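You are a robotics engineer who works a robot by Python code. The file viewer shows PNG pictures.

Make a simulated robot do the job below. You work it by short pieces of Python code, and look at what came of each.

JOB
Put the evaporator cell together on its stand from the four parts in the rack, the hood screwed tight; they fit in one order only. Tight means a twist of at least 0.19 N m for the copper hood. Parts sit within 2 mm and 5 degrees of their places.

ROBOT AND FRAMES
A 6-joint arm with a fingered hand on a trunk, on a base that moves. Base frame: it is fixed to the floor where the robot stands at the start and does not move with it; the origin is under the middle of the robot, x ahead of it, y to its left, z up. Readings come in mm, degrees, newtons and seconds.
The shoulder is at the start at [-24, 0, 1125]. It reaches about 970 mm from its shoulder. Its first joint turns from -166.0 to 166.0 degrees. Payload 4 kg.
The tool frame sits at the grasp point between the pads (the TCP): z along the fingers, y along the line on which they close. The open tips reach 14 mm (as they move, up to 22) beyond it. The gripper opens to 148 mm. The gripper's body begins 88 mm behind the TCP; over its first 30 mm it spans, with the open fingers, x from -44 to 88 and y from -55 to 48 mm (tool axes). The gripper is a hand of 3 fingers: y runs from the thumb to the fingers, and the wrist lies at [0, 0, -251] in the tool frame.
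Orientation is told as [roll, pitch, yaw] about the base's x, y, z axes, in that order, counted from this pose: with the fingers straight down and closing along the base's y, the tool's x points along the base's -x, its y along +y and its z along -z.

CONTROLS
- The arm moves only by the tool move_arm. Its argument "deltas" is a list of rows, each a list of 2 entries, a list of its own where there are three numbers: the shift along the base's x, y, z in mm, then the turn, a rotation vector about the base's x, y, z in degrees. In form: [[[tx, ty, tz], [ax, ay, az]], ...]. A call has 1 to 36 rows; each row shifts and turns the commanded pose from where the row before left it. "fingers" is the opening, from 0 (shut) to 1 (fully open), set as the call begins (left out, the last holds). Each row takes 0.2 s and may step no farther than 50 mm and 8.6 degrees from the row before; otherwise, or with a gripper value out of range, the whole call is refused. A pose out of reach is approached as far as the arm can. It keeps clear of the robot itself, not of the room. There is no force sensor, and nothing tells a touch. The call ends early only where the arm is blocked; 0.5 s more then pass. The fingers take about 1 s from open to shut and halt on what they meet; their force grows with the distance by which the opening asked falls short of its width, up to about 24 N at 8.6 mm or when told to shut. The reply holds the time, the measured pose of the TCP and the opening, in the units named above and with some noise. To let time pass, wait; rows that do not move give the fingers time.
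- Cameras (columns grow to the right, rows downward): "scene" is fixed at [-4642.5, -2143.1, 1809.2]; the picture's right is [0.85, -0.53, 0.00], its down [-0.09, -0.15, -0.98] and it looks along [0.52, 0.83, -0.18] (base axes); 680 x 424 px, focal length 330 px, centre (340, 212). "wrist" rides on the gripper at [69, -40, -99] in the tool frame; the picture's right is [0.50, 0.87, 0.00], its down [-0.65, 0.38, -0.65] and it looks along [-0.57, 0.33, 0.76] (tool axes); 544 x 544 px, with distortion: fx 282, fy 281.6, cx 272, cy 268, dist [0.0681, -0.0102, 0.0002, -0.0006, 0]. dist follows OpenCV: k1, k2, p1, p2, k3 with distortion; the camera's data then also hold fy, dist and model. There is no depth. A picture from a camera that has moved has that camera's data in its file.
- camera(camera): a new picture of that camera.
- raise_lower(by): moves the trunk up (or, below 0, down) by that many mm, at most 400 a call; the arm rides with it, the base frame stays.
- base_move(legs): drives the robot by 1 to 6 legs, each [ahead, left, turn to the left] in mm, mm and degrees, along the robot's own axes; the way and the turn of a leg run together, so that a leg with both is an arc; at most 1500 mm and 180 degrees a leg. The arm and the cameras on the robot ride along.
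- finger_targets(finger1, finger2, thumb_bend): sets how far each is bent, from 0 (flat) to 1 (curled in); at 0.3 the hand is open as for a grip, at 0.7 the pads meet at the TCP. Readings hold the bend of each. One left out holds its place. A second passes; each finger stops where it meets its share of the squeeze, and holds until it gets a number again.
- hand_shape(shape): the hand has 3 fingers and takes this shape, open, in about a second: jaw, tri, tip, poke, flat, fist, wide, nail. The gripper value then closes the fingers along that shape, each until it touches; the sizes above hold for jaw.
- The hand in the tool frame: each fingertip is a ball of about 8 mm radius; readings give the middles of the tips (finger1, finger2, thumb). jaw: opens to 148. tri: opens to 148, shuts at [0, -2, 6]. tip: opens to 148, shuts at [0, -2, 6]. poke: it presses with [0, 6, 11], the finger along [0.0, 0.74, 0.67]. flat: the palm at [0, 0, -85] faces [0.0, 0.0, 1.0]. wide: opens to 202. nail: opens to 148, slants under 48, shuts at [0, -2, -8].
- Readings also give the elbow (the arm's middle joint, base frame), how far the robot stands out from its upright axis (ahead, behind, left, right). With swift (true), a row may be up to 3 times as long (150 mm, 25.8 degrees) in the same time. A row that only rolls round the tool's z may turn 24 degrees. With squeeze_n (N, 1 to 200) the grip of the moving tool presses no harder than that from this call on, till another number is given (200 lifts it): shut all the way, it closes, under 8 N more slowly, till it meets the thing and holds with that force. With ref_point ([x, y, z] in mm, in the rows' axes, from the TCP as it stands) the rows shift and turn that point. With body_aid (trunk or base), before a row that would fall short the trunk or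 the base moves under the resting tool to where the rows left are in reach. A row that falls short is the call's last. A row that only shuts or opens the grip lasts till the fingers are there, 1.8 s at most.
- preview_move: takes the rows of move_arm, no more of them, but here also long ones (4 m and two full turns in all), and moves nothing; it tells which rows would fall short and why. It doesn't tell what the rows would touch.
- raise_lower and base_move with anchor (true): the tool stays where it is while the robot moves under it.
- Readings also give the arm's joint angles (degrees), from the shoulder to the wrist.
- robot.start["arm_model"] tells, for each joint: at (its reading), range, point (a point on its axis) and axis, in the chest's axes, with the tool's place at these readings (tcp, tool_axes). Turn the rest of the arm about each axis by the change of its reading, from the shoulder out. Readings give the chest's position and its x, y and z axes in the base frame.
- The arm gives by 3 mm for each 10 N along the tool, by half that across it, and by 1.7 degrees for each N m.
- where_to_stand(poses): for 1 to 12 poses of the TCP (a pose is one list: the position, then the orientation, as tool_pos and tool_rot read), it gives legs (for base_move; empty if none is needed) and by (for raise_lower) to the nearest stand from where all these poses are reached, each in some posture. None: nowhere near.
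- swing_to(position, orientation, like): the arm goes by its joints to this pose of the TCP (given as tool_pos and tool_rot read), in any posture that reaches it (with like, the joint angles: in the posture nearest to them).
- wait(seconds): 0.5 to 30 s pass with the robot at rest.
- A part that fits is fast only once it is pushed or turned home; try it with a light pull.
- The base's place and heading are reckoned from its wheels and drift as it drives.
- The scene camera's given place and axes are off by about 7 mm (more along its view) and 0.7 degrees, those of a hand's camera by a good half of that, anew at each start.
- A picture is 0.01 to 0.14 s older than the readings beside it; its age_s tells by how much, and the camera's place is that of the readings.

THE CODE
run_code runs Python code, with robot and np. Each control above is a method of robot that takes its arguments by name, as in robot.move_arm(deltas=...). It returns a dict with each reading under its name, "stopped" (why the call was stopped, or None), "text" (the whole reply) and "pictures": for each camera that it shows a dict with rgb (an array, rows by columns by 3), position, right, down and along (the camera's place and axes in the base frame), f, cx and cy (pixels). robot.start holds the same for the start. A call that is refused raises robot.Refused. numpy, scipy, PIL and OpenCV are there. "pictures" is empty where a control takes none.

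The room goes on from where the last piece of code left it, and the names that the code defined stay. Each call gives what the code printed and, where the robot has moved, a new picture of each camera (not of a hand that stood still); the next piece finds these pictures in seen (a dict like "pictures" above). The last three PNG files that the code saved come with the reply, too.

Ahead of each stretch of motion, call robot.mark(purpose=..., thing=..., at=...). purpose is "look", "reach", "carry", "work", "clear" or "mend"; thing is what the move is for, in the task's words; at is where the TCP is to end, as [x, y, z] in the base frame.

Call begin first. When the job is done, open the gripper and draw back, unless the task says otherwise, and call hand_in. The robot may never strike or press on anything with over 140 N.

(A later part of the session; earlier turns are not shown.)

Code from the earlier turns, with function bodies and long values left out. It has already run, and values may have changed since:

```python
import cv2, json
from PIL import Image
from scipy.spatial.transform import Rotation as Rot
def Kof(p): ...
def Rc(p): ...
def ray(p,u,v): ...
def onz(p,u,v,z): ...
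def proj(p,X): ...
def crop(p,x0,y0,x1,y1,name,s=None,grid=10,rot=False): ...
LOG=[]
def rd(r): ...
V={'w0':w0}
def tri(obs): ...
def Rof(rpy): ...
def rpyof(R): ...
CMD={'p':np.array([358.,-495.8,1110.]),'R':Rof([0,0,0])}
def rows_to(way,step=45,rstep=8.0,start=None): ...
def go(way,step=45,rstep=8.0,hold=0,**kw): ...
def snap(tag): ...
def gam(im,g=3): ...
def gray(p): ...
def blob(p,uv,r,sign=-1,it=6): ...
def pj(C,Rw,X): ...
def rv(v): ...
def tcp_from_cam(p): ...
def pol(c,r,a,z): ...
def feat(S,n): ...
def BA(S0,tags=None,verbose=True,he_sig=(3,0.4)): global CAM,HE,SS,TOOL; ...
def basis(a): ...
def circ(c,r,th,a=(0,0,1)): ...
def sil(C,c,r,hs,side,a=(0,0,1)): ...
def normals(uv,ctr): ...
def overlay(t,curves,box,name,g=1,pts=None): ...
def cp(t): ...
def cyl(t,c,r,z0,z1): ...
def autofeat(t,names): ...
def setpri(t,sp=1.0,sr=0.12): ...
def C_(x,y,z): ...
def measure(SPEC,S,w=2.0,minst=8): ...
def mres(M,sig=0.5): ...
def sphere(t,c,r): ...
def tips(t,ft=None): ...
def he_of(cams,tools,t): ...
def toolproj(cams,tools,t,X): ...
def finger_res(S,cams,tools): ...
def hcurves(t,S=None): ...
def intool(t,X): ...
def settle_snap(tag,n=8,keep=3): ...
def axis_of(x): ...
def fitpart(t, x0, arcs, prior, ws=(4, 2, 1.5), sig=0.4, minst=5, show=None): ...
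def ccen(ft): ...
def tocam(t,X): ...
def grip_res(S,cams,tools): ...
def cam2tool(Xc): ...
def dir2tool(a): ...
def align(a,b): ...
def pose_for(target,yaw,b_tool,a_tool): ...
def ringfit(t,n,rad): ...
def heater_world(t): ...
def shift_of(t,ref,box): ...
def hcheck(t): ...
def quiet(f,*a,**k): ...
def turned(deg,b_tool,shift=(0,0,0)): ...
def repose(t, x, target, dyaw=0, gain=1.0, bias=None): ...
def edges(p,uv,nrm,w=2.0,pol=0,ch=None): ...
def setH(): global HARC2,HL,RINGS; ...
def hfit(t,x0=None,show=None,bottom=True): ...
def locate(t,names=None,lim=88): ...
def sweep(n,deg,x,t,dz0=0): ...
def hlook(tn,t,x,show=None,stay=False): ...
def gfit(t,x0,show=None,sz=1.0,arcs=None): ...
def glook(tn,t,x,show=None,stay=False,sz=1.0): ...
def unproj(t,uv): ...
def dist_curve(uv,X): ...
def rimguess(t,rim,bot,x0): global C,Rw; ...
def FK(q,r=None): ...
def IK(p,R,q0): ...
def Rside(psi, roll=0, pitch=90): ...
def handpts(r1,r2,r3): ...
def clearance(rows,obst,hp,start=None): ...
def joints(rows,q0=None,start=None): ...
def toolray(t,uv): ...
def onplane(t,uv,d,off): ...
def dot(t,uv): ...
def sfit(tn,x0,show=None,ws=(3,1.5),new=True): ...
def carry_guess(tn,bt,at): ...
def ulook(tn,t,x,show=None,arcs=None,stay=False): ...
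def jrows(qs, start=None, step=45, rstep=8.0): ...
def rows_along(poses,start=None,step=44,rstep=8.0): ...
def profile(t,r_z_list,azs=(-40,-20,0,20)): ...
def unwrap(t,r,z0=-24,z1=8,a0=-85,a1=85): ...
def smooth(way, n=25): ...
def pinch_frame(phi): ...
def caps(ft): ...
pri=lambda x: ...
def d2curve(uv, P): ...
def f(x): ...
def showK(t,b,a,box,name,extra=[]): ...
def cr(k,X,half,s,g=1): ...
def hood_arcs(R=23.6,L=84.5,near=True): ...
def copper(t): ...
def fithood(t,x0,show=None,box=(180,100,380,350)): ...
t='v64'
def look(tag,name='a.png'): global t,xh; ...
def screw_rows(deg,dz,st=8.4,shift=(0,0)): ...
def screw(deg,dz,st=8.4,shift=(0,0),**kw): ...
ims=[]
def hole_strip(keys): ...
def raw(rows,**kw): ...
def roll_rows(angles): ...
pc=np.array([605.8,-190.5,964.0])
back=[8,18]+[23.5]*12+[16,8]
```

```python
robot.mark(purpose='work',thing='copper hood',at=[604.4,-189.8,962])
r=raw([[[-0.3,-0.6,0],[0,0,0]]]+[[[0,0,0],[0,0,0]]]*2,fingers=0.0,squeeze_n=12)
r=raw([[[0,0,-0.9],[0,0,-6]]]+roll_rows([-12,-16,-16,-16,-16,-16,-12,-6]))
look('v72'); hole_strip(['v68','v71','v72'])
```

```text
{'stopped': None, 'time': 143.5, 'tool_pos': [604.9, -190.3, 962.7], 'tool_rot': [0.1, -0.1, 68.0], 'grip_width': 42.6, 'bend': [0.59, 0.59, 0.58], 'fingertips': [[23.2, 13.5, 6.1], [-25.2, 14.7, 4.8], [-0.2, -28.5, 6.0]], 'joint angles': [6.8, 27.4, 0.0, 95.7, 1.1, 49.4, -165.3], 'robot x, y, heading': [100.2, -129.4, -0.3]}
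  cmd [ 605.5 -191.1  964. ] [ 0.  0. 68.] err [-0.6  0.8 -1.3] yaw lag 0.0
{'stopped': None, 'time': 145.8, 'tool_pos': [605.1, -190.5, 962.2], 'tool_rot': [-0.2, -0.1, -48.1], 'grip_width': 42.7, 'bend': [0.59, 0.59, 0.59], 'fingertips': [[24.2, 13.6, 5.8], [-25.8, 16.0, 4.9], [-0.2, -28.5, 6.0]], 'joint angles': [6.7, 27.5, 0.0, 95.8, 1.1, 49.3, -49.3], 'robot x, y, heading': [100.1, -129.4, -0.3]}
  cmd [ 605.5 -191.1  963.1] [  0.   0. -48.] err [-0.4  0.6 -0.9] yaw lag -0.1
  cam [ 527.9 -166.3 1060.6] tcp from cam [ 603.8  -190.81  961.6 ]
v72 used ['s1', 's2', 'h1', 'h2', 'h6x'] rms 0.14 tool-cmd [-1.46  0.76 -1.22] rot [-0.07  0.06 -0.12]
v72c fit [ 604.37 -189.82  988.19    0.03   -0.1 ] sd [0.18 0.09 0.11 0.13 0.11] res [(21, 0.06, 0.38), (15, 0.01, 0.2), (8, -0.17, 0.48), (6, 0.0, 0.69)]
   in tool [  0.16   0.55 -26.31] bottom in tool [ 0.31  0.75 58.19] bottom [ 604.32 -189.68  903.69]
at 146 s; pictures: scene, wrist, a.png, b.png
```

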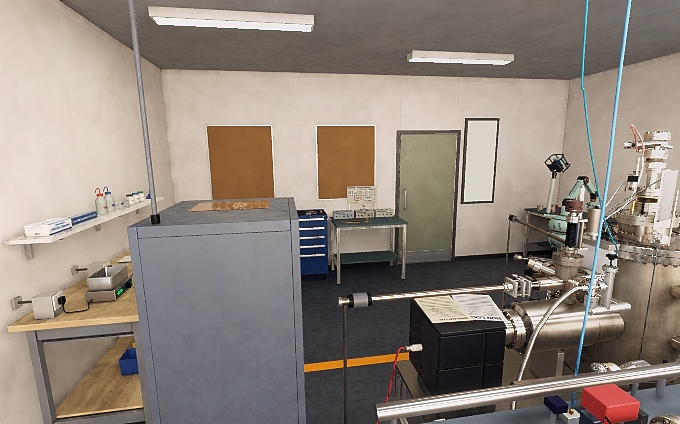

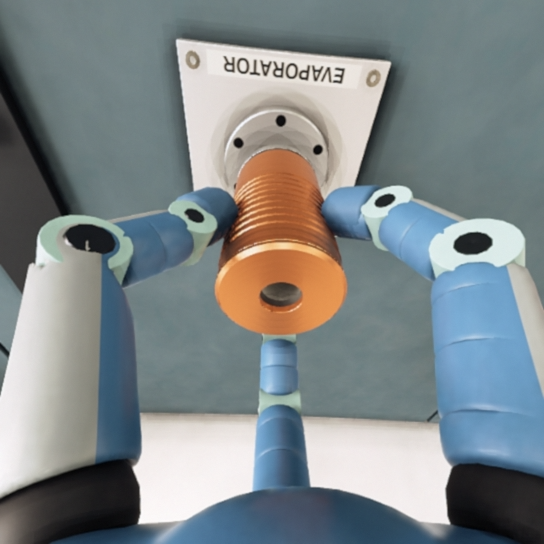

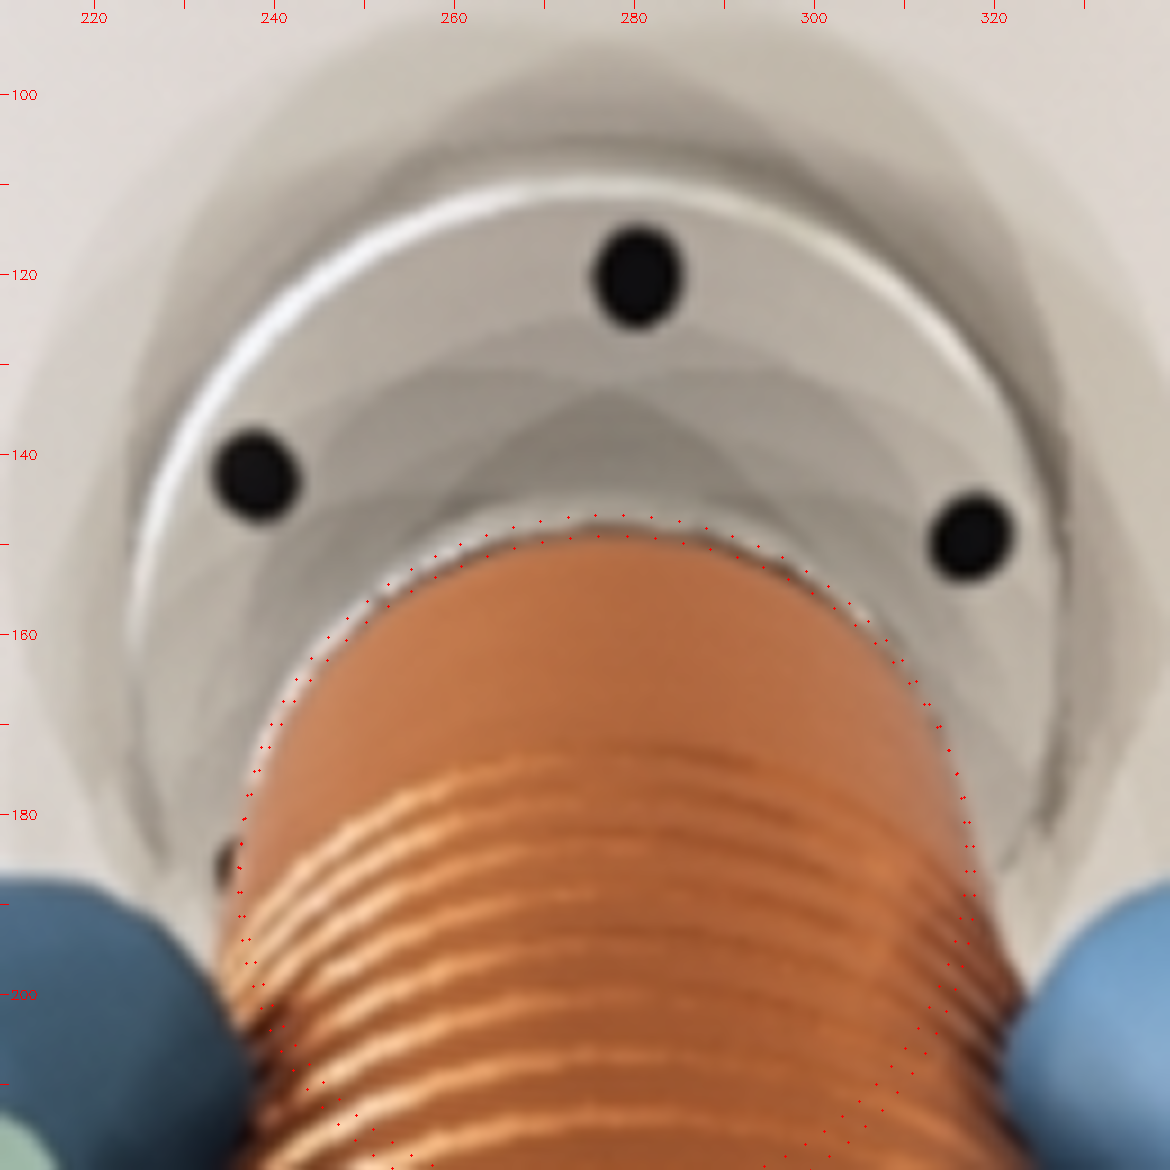

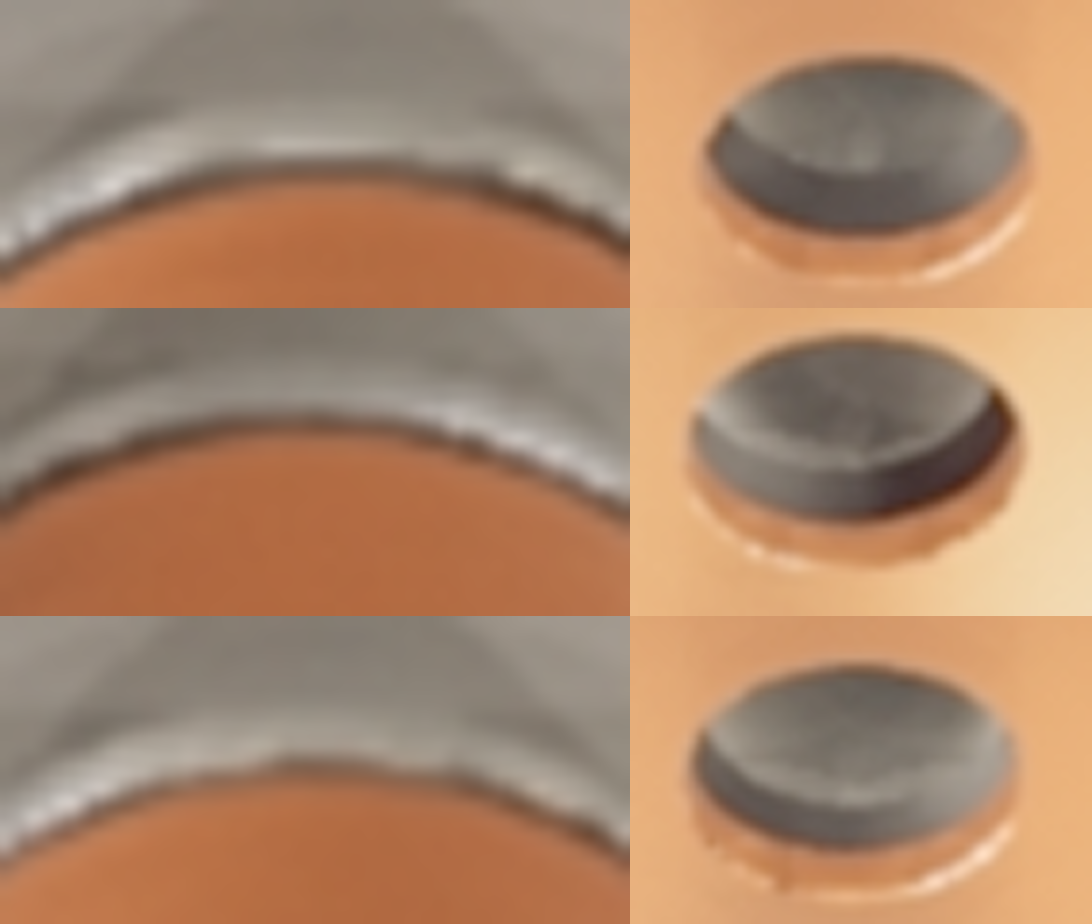

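```python
r=raw([[[0,0,-0.5],[0,0,-6]]]+roll_rows([-14,-16,-16,-16,-16,-16,-14,-6]))
look('v73',None); hole_strip(['v69','v72','v73'])
```

```text
{'stopped': None, 'time': 148.0, 'tool_pos': [605.1, -189.7, 960.7], 'tool_rot': [0.0, 0.0, -168.1], 'grip_width': 43.3, 'bend': [0.59, 0.59, 0.58], 'fingertips': [[24.2, 13.6, 5.8], [-25.2, 15.1, 5.3], [-0.2, -28.5, 6.0]], 'joint angles': [6.8, 27.6, 0.0, 95.6, 1.1, 49.3, 70.6], 'robot x, y, heading': [100.1, -129.4, -0.3]}
  cmd [ 605.5 -191.1  962.6] [   0.    0. -168.] err [-0.4  1.4 -1.9] yaw lag -0.1
  cam [ 664.5 -138.3 1061.3] tcp from cam [ 605.32 -191.77  962.3 ]
v73 used ['s2', 's4', 'h4', 'h5', 'h6x'] rms 0.17 tool-cmd [-1.86  0.69 -1.41] rot [-0.03  0.09  0.01]
v73c fit [ 604.24 -190.26  988.17   -0.31   -0.42] sd [0.15 0.17 0.13 0.12 0.13] res [(17, -0.16, 0.68), (15, 0.01, 0.13), (8, -0.05, 0.7), (6, 0.08, 0.59)]
   in tool [  0.57  -0.02 -26.98] bottom in tool [ 1.29 -0.55 57.51] bottom [ 604.7  -189.64  903.68]
at 148 s; pictures: scene, wrist, b.png
```

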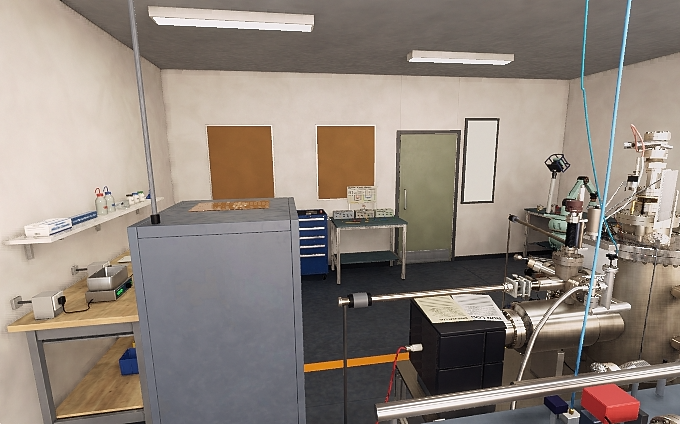

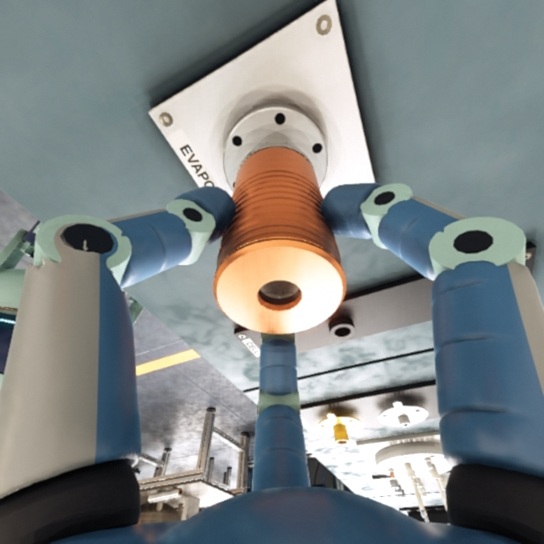

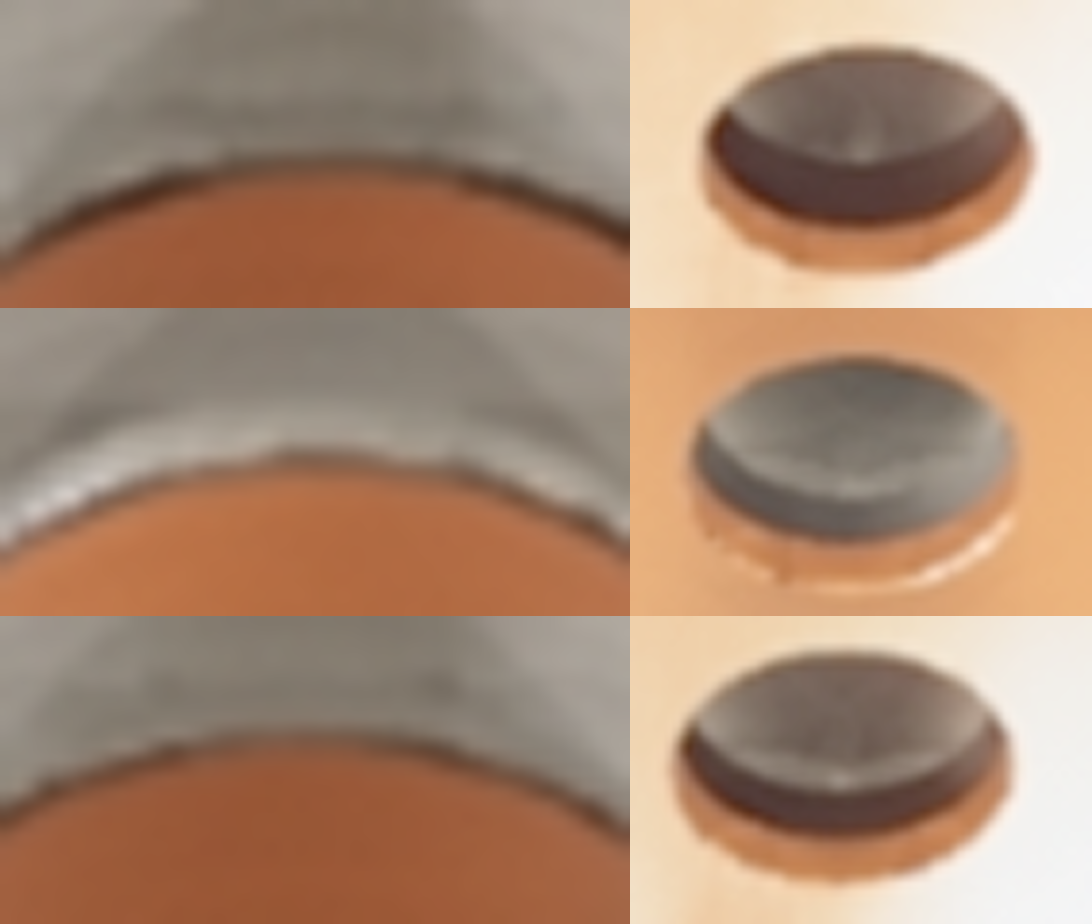

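```python
r=raw([[[0,0,-0.4],[0,0,-6]]]+roll_rows([-12,-14,-14,-14,-14,-14,-8]))
look('v74',None); hole_strip(['v70','v73','v74'])
```

```text
{'stopped': None, 'time': 149.9, 'tool_pos': [604.8, -192.2, 961.9], 'tool_rot': [-0.3, 0.0, 95.8], 'grip_width': 43.3, 'bend': [0.59, 0.59, 0.58], 'fingertips': [[24.2, 13.6, 5.8], [-25.0, 14.1, 5.6], [-0.4, -30.2, 5.5]], 'joint angles': [6.8, 27.3, 0.0, 96.2, 1.3, 48.6, 166.7], 'robot x, y, heading': [100.1, -129.4, -0.3]}
  cmd [ 605.5 -191.1  962.2] [ 0.  0. 96.] err [-0.7 -1.1 -0.3] yaw lag -0.2
  cam [ 649.1 -254.5 1060. ] tcp from cam [ 602.11 -190.06  961.  ]
v74 used ['s3', 's4', 'h3', 'h4'] rms 0.13 tool-cmd [-1.69  1.39 -1.39] rot [ 0.05 -0.15 -0.17]
v74c fit [ 604.65 -190.39  987.56    0.04   -0.42] sd [0.13 0.13 0.1  0.11 0.11] res [(21, 0.05, 0.34), (15, 0.01, 0.17), (7, 0.19, 0.67), (8, -0.2, 0.37)]
   in tool [  0.74  -0.84 -26.75] bottom in tool [ 0.18 -0.62 57.75] bottom [ 604.6  -189.78  903.07]
at 150 s; pictures: scene, wrist, b.png
```

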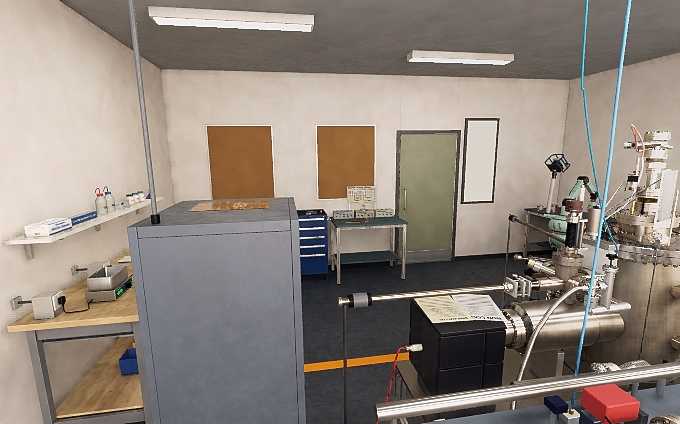

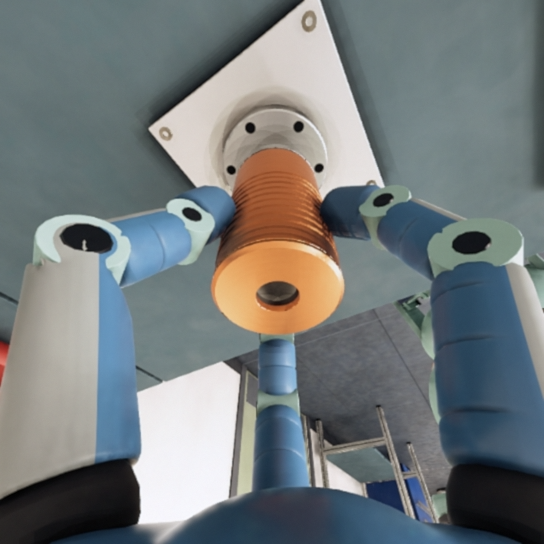

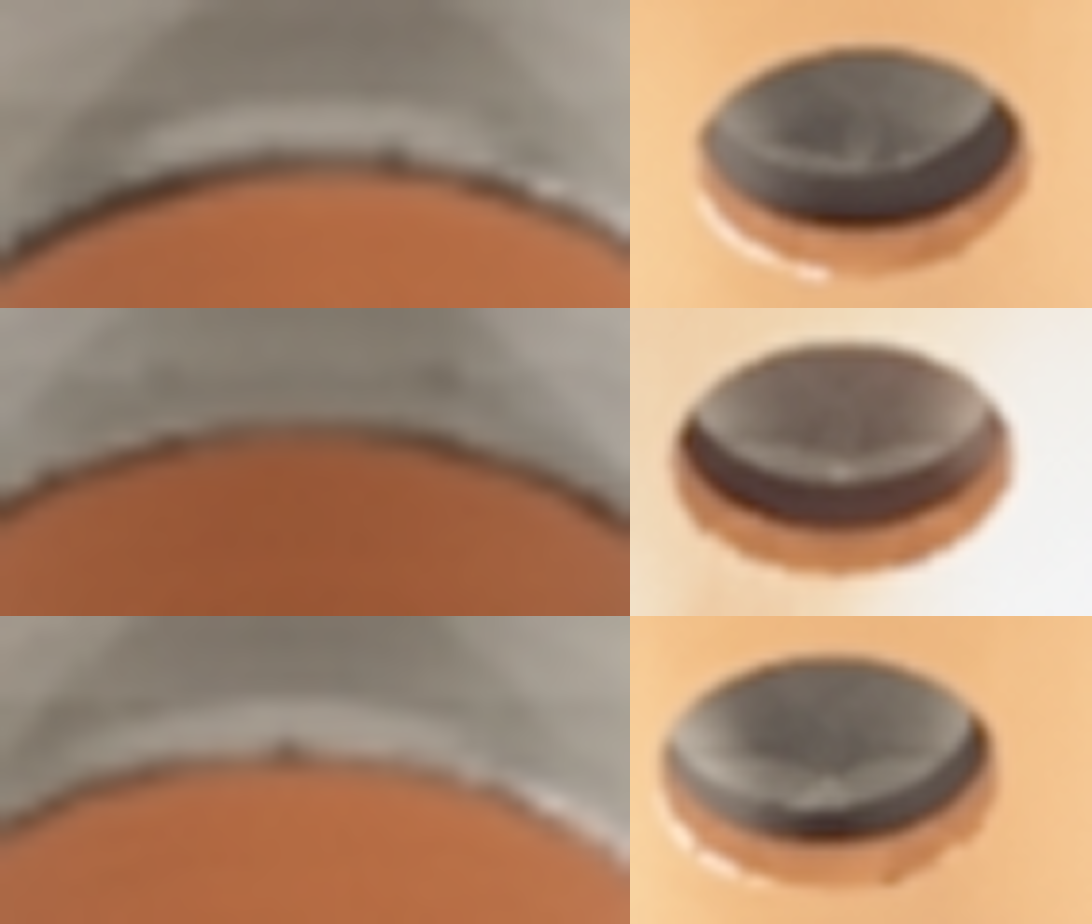

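```python
pc=np.array([605.7,-191.0,962.6])
robot.mark(purpose='reach',thing='copper hood',at=[604.4,-189.8,961])
r=raw([[(pc-CMD['p']).tolist(),[0,0,0]],[[0,0,0],[0,0,0]]]+roll_rows(back),fingers=0.40)
look('v75',None)
robot.mark(purpose='work',thing='copper hood',at=[604.4,-189.8,961])
r=raw([[[0,0,0],[0,0,0]]]*2,fingers=0.0,squeeze_n=12)
r=raw([[[0,0,-0.5],[0,0,-6]]]+roll_rows([-12,-12,-12,-12,-6]))
look('v76',None); hole_strip(['v71','v75','v76'])
```

```text
{'stopped': None, 'time': 154.5, 'tool_pos': [605.4, -190.8, 964.3], 'tool_rot': [0.2, -0.2, 67.8], 'grip_width': 58.0, 'bend': [0.54, 0.54, 0.54], 'fingertips': [[32.2, 19.1, 6.2], [-32.2, 18.0, 5.4], [-0.8, -38.4, 5.4]], 'joint angles': [6.9, 27.6, 0.0, 95.5, 1.5, 49.6, -165.6], 'robot x, y, heading': [100.1, -129.4, -0.3]}
  cmd [ 605.7 -191.   962.6] [ 0.  0. 68.] err [-0.3  0.2  1.7] yaw lag -0.2
  cam [ 616.  -269.4 1061.6] tcp from cam [ 604.76 -190.44  962.6 ]
v75 used ['s3', 'h1', 'h3', 'h4'] rms 0.18 tool-cmd [-1.24  1.58 -0.16] rot [ 0.16  0.13 -0.29]
v75c fit [ 604.11 -189.28  987.3    -0.2     0.37] sd [0.07 0.21 0.12 0.1  0.15] res [(21, 0.03, 0.33), (15, 0.01, 0.21), (6, -0.09, 0.61), (8, 0.01, 0.72)]
   in tool [ -0.04   0.46 -24.86] bottom in tool [ 0.5  -0.3  59.64] bottom [ 604.41 -189.83  902.8 ]
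{'stopped': None, 'time': 155.6, 'tool_pos': [605.8, -191.0, 964.0], 'tool_rot': [0.1, -0.2, 67.5], 'grip_width': 41.8, 'bend': [0.59, 0.58, 0.59], 'fingertips': [[24.7, 13.3, 6.6], [-25.4, 13.9, 6.4], [0.2, -28.7, 6.1]], 'joint angles': [6.9, 27.6, 0.0, 95.5, 1.5, 49.5, -165.3], 'robot x, y, heading': [100.2, -129.4, -0.3]}
  cmd [ 605.7 -191.   962.6] [ 0.  0. 68.] err [0.1 0.  1.4] yaw lag -0.5
{'stopped': None, 'time': 157.2, 'tool_pos': [604.9, -190.4, 962.5], 'tool_rot': [0.0, 0.0, 7.9], 'grip_width': 41.9, 'bend': [0.59, 0.59, 0.59], 'fingertips': [[24.7, 13.3, 6.6], [-25.4, 13.9, 6.4], [-0.2, -27.7, 6.0]], 'joint angles': [6.8, 27.5, 0.0, 95.7, 1.3, 49.2, -105.4], 'robot x, y, heading': [100.2, -129.4, -0.3]}
  cmd [ 605.7 -191.   962.1] [0. 0. 8.] err [-0.8  0.6  0.4] yaw lag -0.1
  cam [ 542.  -239.4 1061. ] tcp from cam [ 604.76 -190.19  962.  ]
v76 used ['s1', 's3', 'h1', 'h2', 'h3'] rms 0.14 tool-cmd [-0.95  0.55 -0.33] rot [ 0.03  0.03 -0.07]
v76c fit [ 604.35 -189.7   987.27    0.02    0.09] sd [0.15 0.14 0.12 0.12 0.11] res [(21, 0.03, 0.45), (15, -0.04, 0.09), (8, -0.11, 0.58), (8, -0.1, 0.64)]
   in tool [  0.31   0.81 -25.5 ] bottom in tool [ 0.32  0.63 59.  ] bottom [ 604.32 -189.83  902.77]
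at 157 s; pictures: scene, wrist, b.png
```

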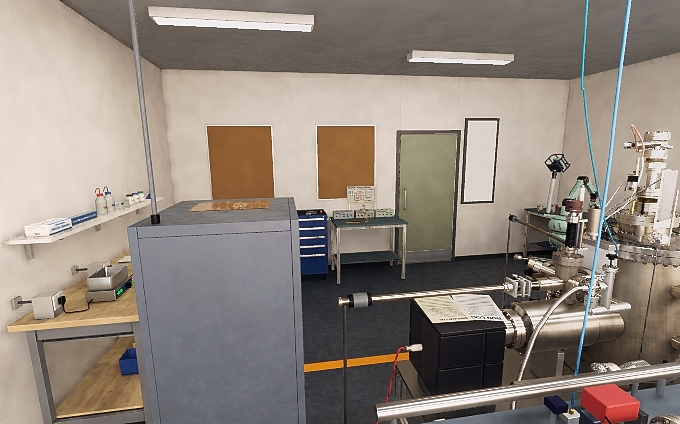

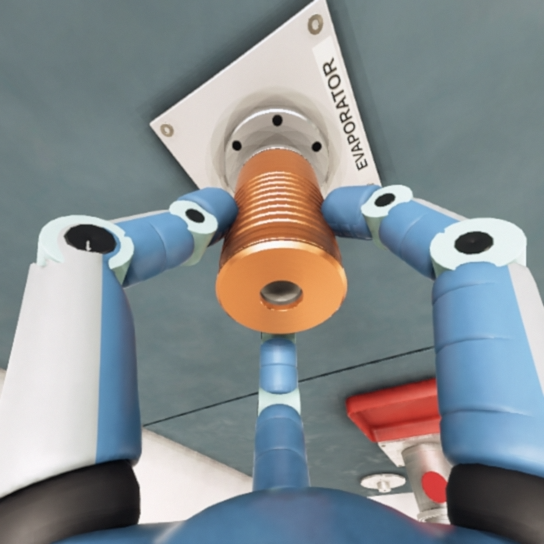

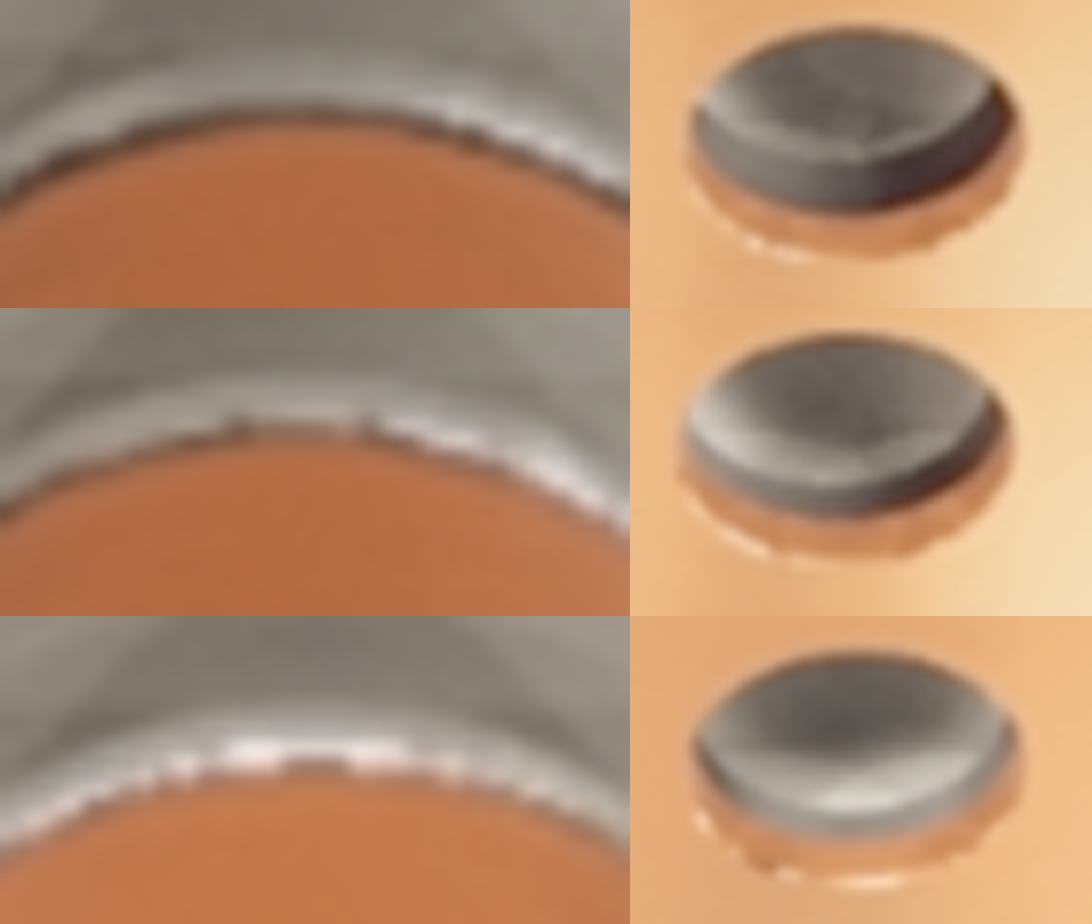

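```python
def lag():
    return (LOG[-1]['tool_rot'][2]-rpyof(CMD['R'])[2]+180)%360-180
def camlag(t): return Rot.from_matrix(TOOL[t][1]@V[t]['cmd'][1].T).as_rotvec(degrees=True)[2]
n=77
for i in range(3):
    r=raw([[[0,0,-0.25],[0,0,-7]]]+roll_rows([-12,-12,-12,-11,-6]))
    look('v%d'%n,None); n+=1
    if lag()>0.25 or camlag(t)>0.25: break
hole_strip(['v%d'%k for k in range(n-3,n)])
```

```text
{'stopped': None, 'time': 158.8, 'tool_pos': [604.2, -190.7, 961.1], 'tool_rot': [0.2, 0.2, -52.1], 'grip_width': 42.4, 'bend': [0.59, 0.58, 0.59], 'fingertips': [[24.7, 14.1, 4.6], [-25.4, 13.9, 6.4], [-0.2, -27.7, 6.0]], 'joint angles': [6.9, 27.6, 0.0, 95.7, 1.4, 49.2, -45.6], 'robot x, y, heading': [100.1, -129.4, -0.3]}
  cmd [ 605.7  -191.    961.85] [  0.   0. -52.] err [-1.5   0.3  -0.75] yaw lag -0.1
  cam [ 530.3 -160.7 1058.7] tcp from cam [ 604.3  -190.45  959.7 ]
v77 used ['s1', 's2', 'h1', 'h2', 'h6x'] rms 0.12 tool-cmd [-1.59  0.45 -0.96] rot [ 0.14  0.02 -0.09]
v77c fit [ 604.06 -189.77  986.89   -0.26   -0.09] sd [0.16 0.09 0.11 0.12 0.11] res [(21, 0.08, 0.4), (15, 0.02, 0.22), (8, -0.17, 0.37), (7, 0.05, 0.81)]
   in tool [  0.7    0.48 -25.99] bottom in tool [ 0.39  0.74 58.51] bottom [ 604.44 -189.64  902.39]
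{'stopped': None, 'time': 160.4, 'tool_pos': [604.7, -190.2, 961.1], 'tool_rot': [0.1, 0.0, -112.1], 'grip_width': 42.4, 'bend': [0.59, 0.59, 0.59], 'fingertips': [[24.7, 14.1, 4.6], [-26.5, 14.5, 5.6], [0.3, -28.5, 5.9]], 'joint angles': [6.7, 27.5, 0.0, 95.9, 1.1, 48.9, 14.8], 'robot x, y, heading': [100.1, -129.4, -0.3]}
  cmd [ 605.7 -191.   961.6] [   0.    0. -112.] err [-1.   0.8 -0.5] yaw lag -0.1
  cam [ 592.2 -110.7 1059.2] tcp from cam [ 603.44 -189.66  960.2 ]
v78 used ['s1', 's2', 's4', 'h2', 'h5', 'h6x'] rms 0.21 tool-cmd [-1.77  0.92 -0.62] rot [-0.08 -0.01 -0.13]
v78c fit [ 604.26 -189.3   987.     -0.13    0.26] sd [0.07 0.21 0.12 0.1  0.15] res [(20, 0.04, 0.47), (15, -0.02, 0.14), (8, -0.08, 0.5), (7, 0.07, 0.8)]
   in tool [  0.82   0.03 -26.02] bottom in tool [ 0.65  0.29 58.48] bottom [ 604.46 -189.68  902.5 ]
{'stopped': None, 'time': 162.0, 'tool_pos': [605.2, -190.4, 961.8], 'tool_rot': [-0.1, 0.1, -172.3], 'grip_width': 42.3, 'bend': [0.59, 0.59, 0.59], 'fingertips': [[24.7, 14.1, 4.6], [-25.7, 14.5, 6.3], [0.3, -28.5, 5.9]], 'joint angles': [6.8, 27.5, 0.0, 95.9, 1.2, 48.9, 74.8], 'robot x, y, heading': [100.2, -129.4, -0.3]}
  cmd [ 605.7  -191.    961.35] [   0.    0. -172.] err [-0.5   0.6   0.45] yaw lag -0.3
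  cam [ 666.8 -141.7 1061.2] tcp from cam [ 604.04 -190.91  962.2 ]
v79 used ['s4', 'h4', 'h5', 'h6x'] rms 0.25 tool-cmd [-1.79  1.   -0.54] rot [ 0.04 -0.02 -0.21]
v79c fit [ 604.47 -190.29  986.9    -0.16   -0.38] sd [0.15 0.15 0.12 0.12 0.12] res [(17, -0.16, 0.65), (15, 0.01, 0.14), (7, -0.16, 0.58), (6, 0.17, 0.61)]
   in tool [  0.52   0.34 -26.09] bottom in tool [ 0.79 -0.13 58.41] bottom [ 604.7  -189.73  902.4 ]
at 162 s; pictures: scene, wrist, b.png
```

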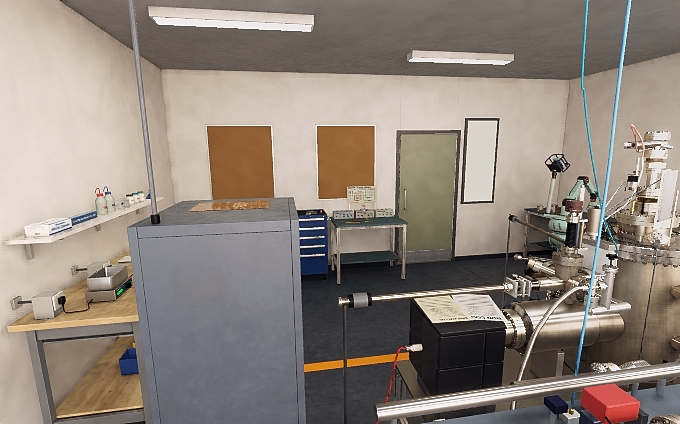

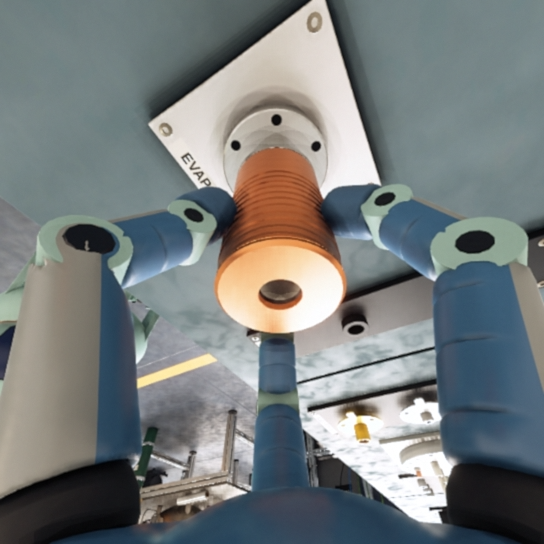

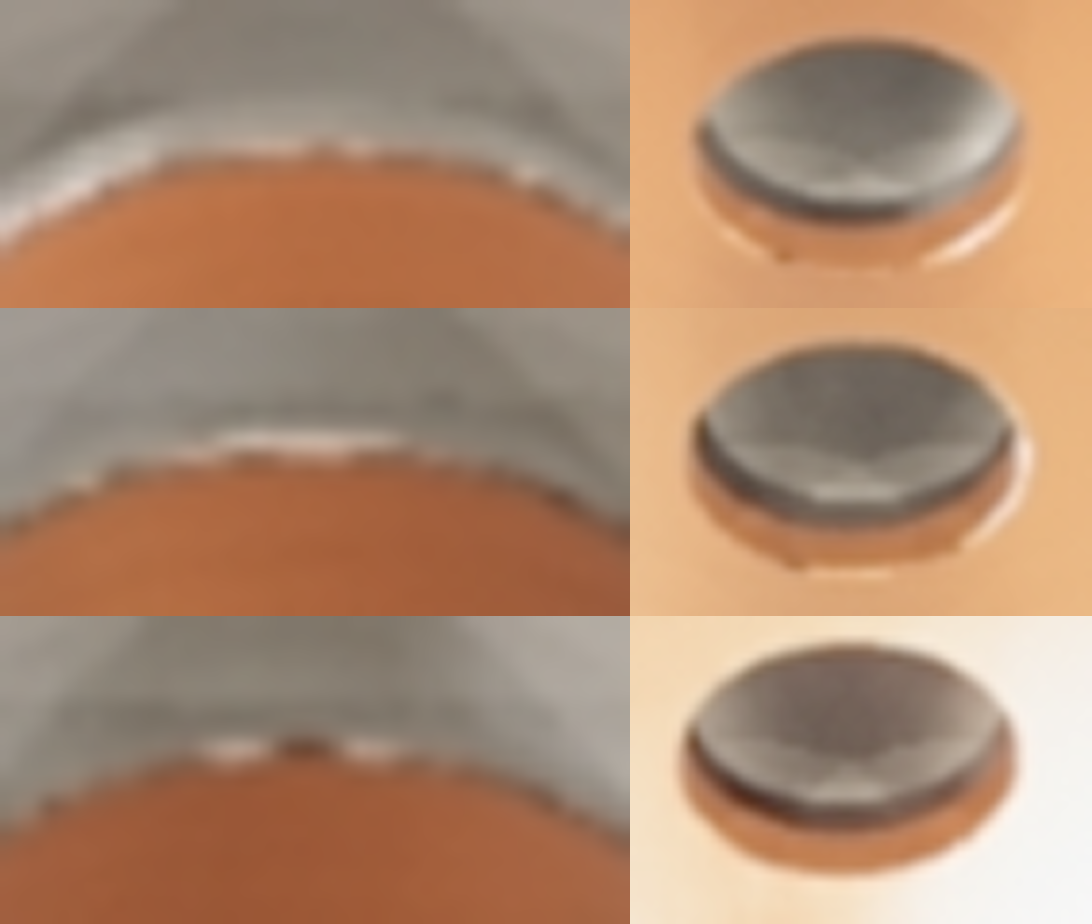

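```python
for i in range(2):
    r=raw([[[0,0,-0.15],[0,0,-7]]]+roll_rows([-11,-11,-11,-6]))
    look('v%d'%n,None); n+=1
    if lag()>0.25 or camlag(t)>0.25: break
hole_strip(['v74']+['v%d'%k for k in range(n-2,n)])
```

```text
{'stopped': None, 'time': 163.4, 'tool_pos': [605.0, -190.9, 961.6], 'tool_rot': [0.0, 0.1, 141.7], 'grip_width': 42.3, 'bend': [0.59, 0.59, 0.59], 'fingertips': [[24.7, 13.1, 5.1], [-25.7, 14.5, 6.3], [0.3, -28.5, 5.9]], 'joint angles': [6.8, 27.6, 0.0, 95.9, 1.1, 49.0, 120.9], 'robot x, y, heading': [100.1, -129.4, -0.3]}
  cmd [ 605.7 -191.   961.2] [  0.   0. 142.] err [-0.7  0.1  0.4] yaw lag -0.3
  cam [ 681.2 -203.2 1058.3] tcp from cam [ 602.2  -192.24  959.3 ]
v80 used ['s3', 's4', 'h3', 'h4', 'h5'] rms 0.18 tool-cmd [-2.04  1.05 -0.82] rot [-0.04 -0.   -0.31]
v80c fit [ 605.07 -190.27  986.49    0.4    -0.26] sd [0.19 0.06 0.11 0.13 0.09] res [(18, 0.01, 0.44), (15, 0.01, 0.13), (7, 0.07, 0.75), (8, -0.04, 0.4)]
   in tool [  1.31  -0.61 -26.11] bottom in tool [ 0.56 -0.59 58.39] bottom [ 604.48 -189.88  901.99]
{'stopped': None, 'time': 164.8, 'tool_pos': [604.9, -190.7, 961.6], 'tool_rot': [0.1, -0.1, 96.0], 'grip_width': 42.4, 'bend': [0.6, 0.58, 0.59], 'fingertips': [[24.3, 14.0, 5.3], [-26.1, 12.9, 5.6], [0.3, -28.5, 5.9]], 'joint angles': [6.9, 27.7, 0.0, 95.6, 1.3, 49.2, 166.3], 'robot x, y, heading': [100.1, -129.4, -0.3]}
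  cmd [ 605.7  -191.    961.05] [ 0.  0. 96.] err [-0.8   0.3   0.55] yaw lag -0.0
  cam [ 650.8 -255.1 1060.7] tcp from cam [ 603.81 -190.66  961.7 ]
v81 used ['s3', 's4', 'h3', 'h4'] rms 0.13 tool-cmd [-1.67  1.09 -0.8 ] rot [0.07 0.11 0.02]
v81c fit [ 604.48 -190.19  986.11   -0.02   -0.38] sd [0.14 0.14 0.11 0.12 0.11] res [(21, 0.05, 0.36), (15, 0.01, 0.19), (6, 0.28, 0.67), (8, -0.2, 0.38)]
   in tool [  0.29  -0.38 -25.85] bottom in tool [-0.14 -0.61 58.64] bottom [ 604.51 -189.63  901.61]
at 165 s; pictures: scene, wrist, b.png
```

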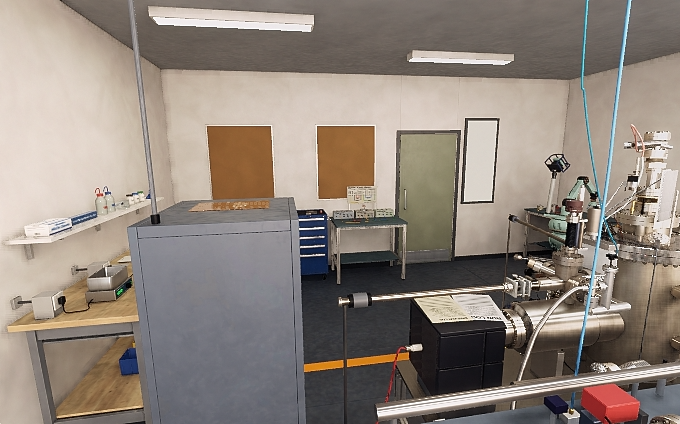

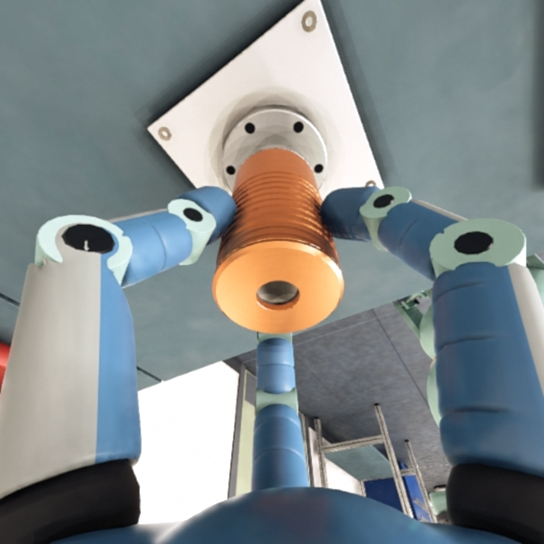

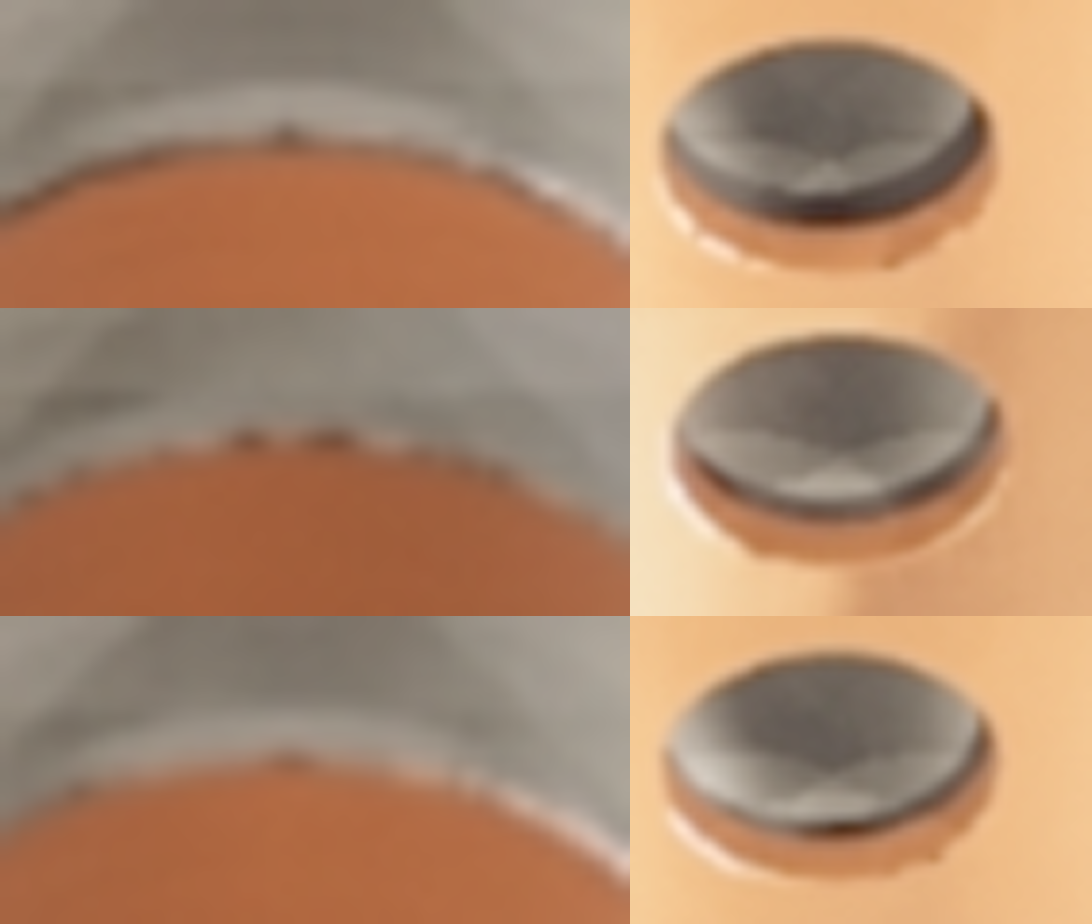

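```python
pc=np.array([605.7,-191.0,961.2])
robot.mark(purpose='reach',thing='copper hood',at=[604.4,-189.8,960])
back2=[8,18]+[23.5]*9+[16,8]; print(sum(back2))
r=raw([[(pc-CMD['p']).tolist(),[0,0,0]],[[0,0,0],[0,0,0]]]+roll_rows(back2),fingers=0.40)
look('v82',None)
robot.mark(purpose='work',thing='copper hood',at=[604.4,-189.8,960])
r=raw([[[0,0,0],[0,0,0]]]*2,fingers=0.0,squeeze_n=12)
n=83
for i in range(3):
    r=raw([[[0,0,-0.2],[0,0,-7]]]+roll_rows([-11,-11,-11,-6]))
    look('v%d'%n,None); n+=1
    if lag()>0.25 or camlag(t)>0.25: break
hole_strip(['v%d'%k for k in range(82,n)])
```

```text
261.5
{'stopped': None, 'time': 168.8, 'tool_pos': [604.5, -190.9, 961.7], 'tool_rot': [-0.1, 0.1, -2.6], 'grip_width': 59.7, 'bend': [0.54, 0.54, 0.54], 'fingertips': [[31.8, 19.1, 5.7], [-31.9, 18.9, 5.7], [0.2, -37.3, 6.4]], 'joint angles': [6.8, 27.6, 0.0, 95.8, 1.0, 49.0, -94.8], 'robot x, y, heading': [100.1, -129.4, -0.3]}
  cmd [ 605.7 -191.   961.2] [ 0.   0.  -2.5] err [-1.2  0.1  0.5] yaw lag -0.1
  cam [ 533.4 -228.2 1060.3] tcp from cam [ 604.08 -191.25  961.3 ]
v82 used ['s1', 'h1', 'h2', 'h3'] rms 0.05 tool-cmd [-1.34 -0.29 -0.45] rot [-0.07  0.03 -0.07]
v82c fit [ 604.16 -189.92  986.23   -0.13   -0.14] sd [0.15 0.1  0.11 0.11 0.1 ] res [(21, 0.04, 0.41), (15, -0.03, 0.12), (8, -0.07, 0.55), (8, -0.18, 0.49)]
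   in tool [  0.26   1.33 -25.49] bottom in tool [ 0.04  1.66 59.01] bottom [ 604.36 -189.71  901.73]
{'stopped': None, 'time': 170.4, 'tool_pos': [604.8, -190.7, 961.5], 'tool_rot': [-0.2, -0.1, -2.8], 'grip_width': 42.9, 'bend': [0.59, 0.58, 0.59], 'fingertips': [[25.6, 14.8, 6.3], [-25.7, 14.2, 5.6], [-0.6, -28.1, 4.8]], 'joint angles': [6.8, 27.6, 0.0, 95.9, 1.0, 49.0, -94.5], 'robot x, y, heading': [100.1, -129.4, -0.3]}
  cmd [ 605.7 -191.   961.2] [ 0.   0.  -2.5] err [-0.9  0.3  0.3] yaw lag -0.3
{'stopped': None, 'time': 171.8, 'tool_pos': [604.5, -190.2, 961.3], 'tool_rot': [0.0, -0.1, -48.6], 'grip_width': 42.5, 'bend': [0.59, 0.59, 0.59], 'fingertips': [[27.0, 14.0, 5.9], [-25.0, 14.6, 5.6], [-0.1, -28.8, 6.6]], 'joint angles': [6.8, 27.6, 0.0, 95.9, 1.1, 48.9, -48.8], 'robot x, y, heading': [100.1, -129.4, -0.3]}
  cmd [ 605.7 -191.   961. ] [  0.    0.  -48.5] err [-1.2  0.8  0.3] yaw lag -0.1
  cam [ 528.8 -166.1 1059.4] tcp from cam [ 604.48 -191.27  960.4 ]
v83 used ['s1', 's2', 'h1', 'h2', 'h6x'] rms 0.16 tool-cmd [-1.51  0.04 -0.89] rot [-0.06  0.01 -0.11]
v83c fit [ 604.47 -189.83  985.78   -0.06   -0.11] sd [0.17 0.08 0.11 0.12 0.1 ] res [(21, 0.06, 0.36), (15, -0.03, 0.13), (8, -0.17, 0.44), (6, 0.04, 0.64)]
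   in tool [  0.64   0.94 -25.67] bottom in tool [ 0.75  1.18 58.83] bottom [ 604.56 -189.68  901.28]
{'stopped': None, 'time': 173.1, 'tool_pos': [604.9, -191.0, 959.8], 'tool_rot': [-0.2, -0.1, -94.2], 'grip_width': 43.0, 'bend': [0.58, 0.59, 0.59], 'fingertips': [[27.2, 11.9, 6.2], [-22.7, 15.8, 4.8], [-0.1, -28.8, 6.6]], 'joint angles': [6.7, 27.7, 0.0, 95.7, 1.0, 49.2, -3.1], 'robot x, y, heading': [100.1, -129.4, -0.3]}
  cmd [ 605.7 -191.   960.8] [  0.    0.  -94.5] err [-0.8  0.  -1. ] yaw lag 0.3
  cam [ 568.5 -119.9 1058.2] tcp from cam [ 602.96 -191.83  959.2 ]
v84 used ['s2', 's4', 'h2', 'h5', 'h6x'] rms 0.18 tool-cmd [-2.63 -0.36 -1.17] rot [-0.06  0.18  0.24]
v84c fit [ 603.64 -189.29  985.95   -0.49    0.34] sd [0.1  0.17 0.11 0.1  0.13] res [(20, 0.06, 0.42), (15, -0.0, 0.13), (8, -0.12, 0.48), (6, 0.02, 0.62)]
   in tool [  2.07   0.33 -26.32] bottom in tool [ 1.75  1.35 58.17] bottom [ 604.36 -189.79  901.45]
at 173 s; pictures: scene, wrist, b.png
```

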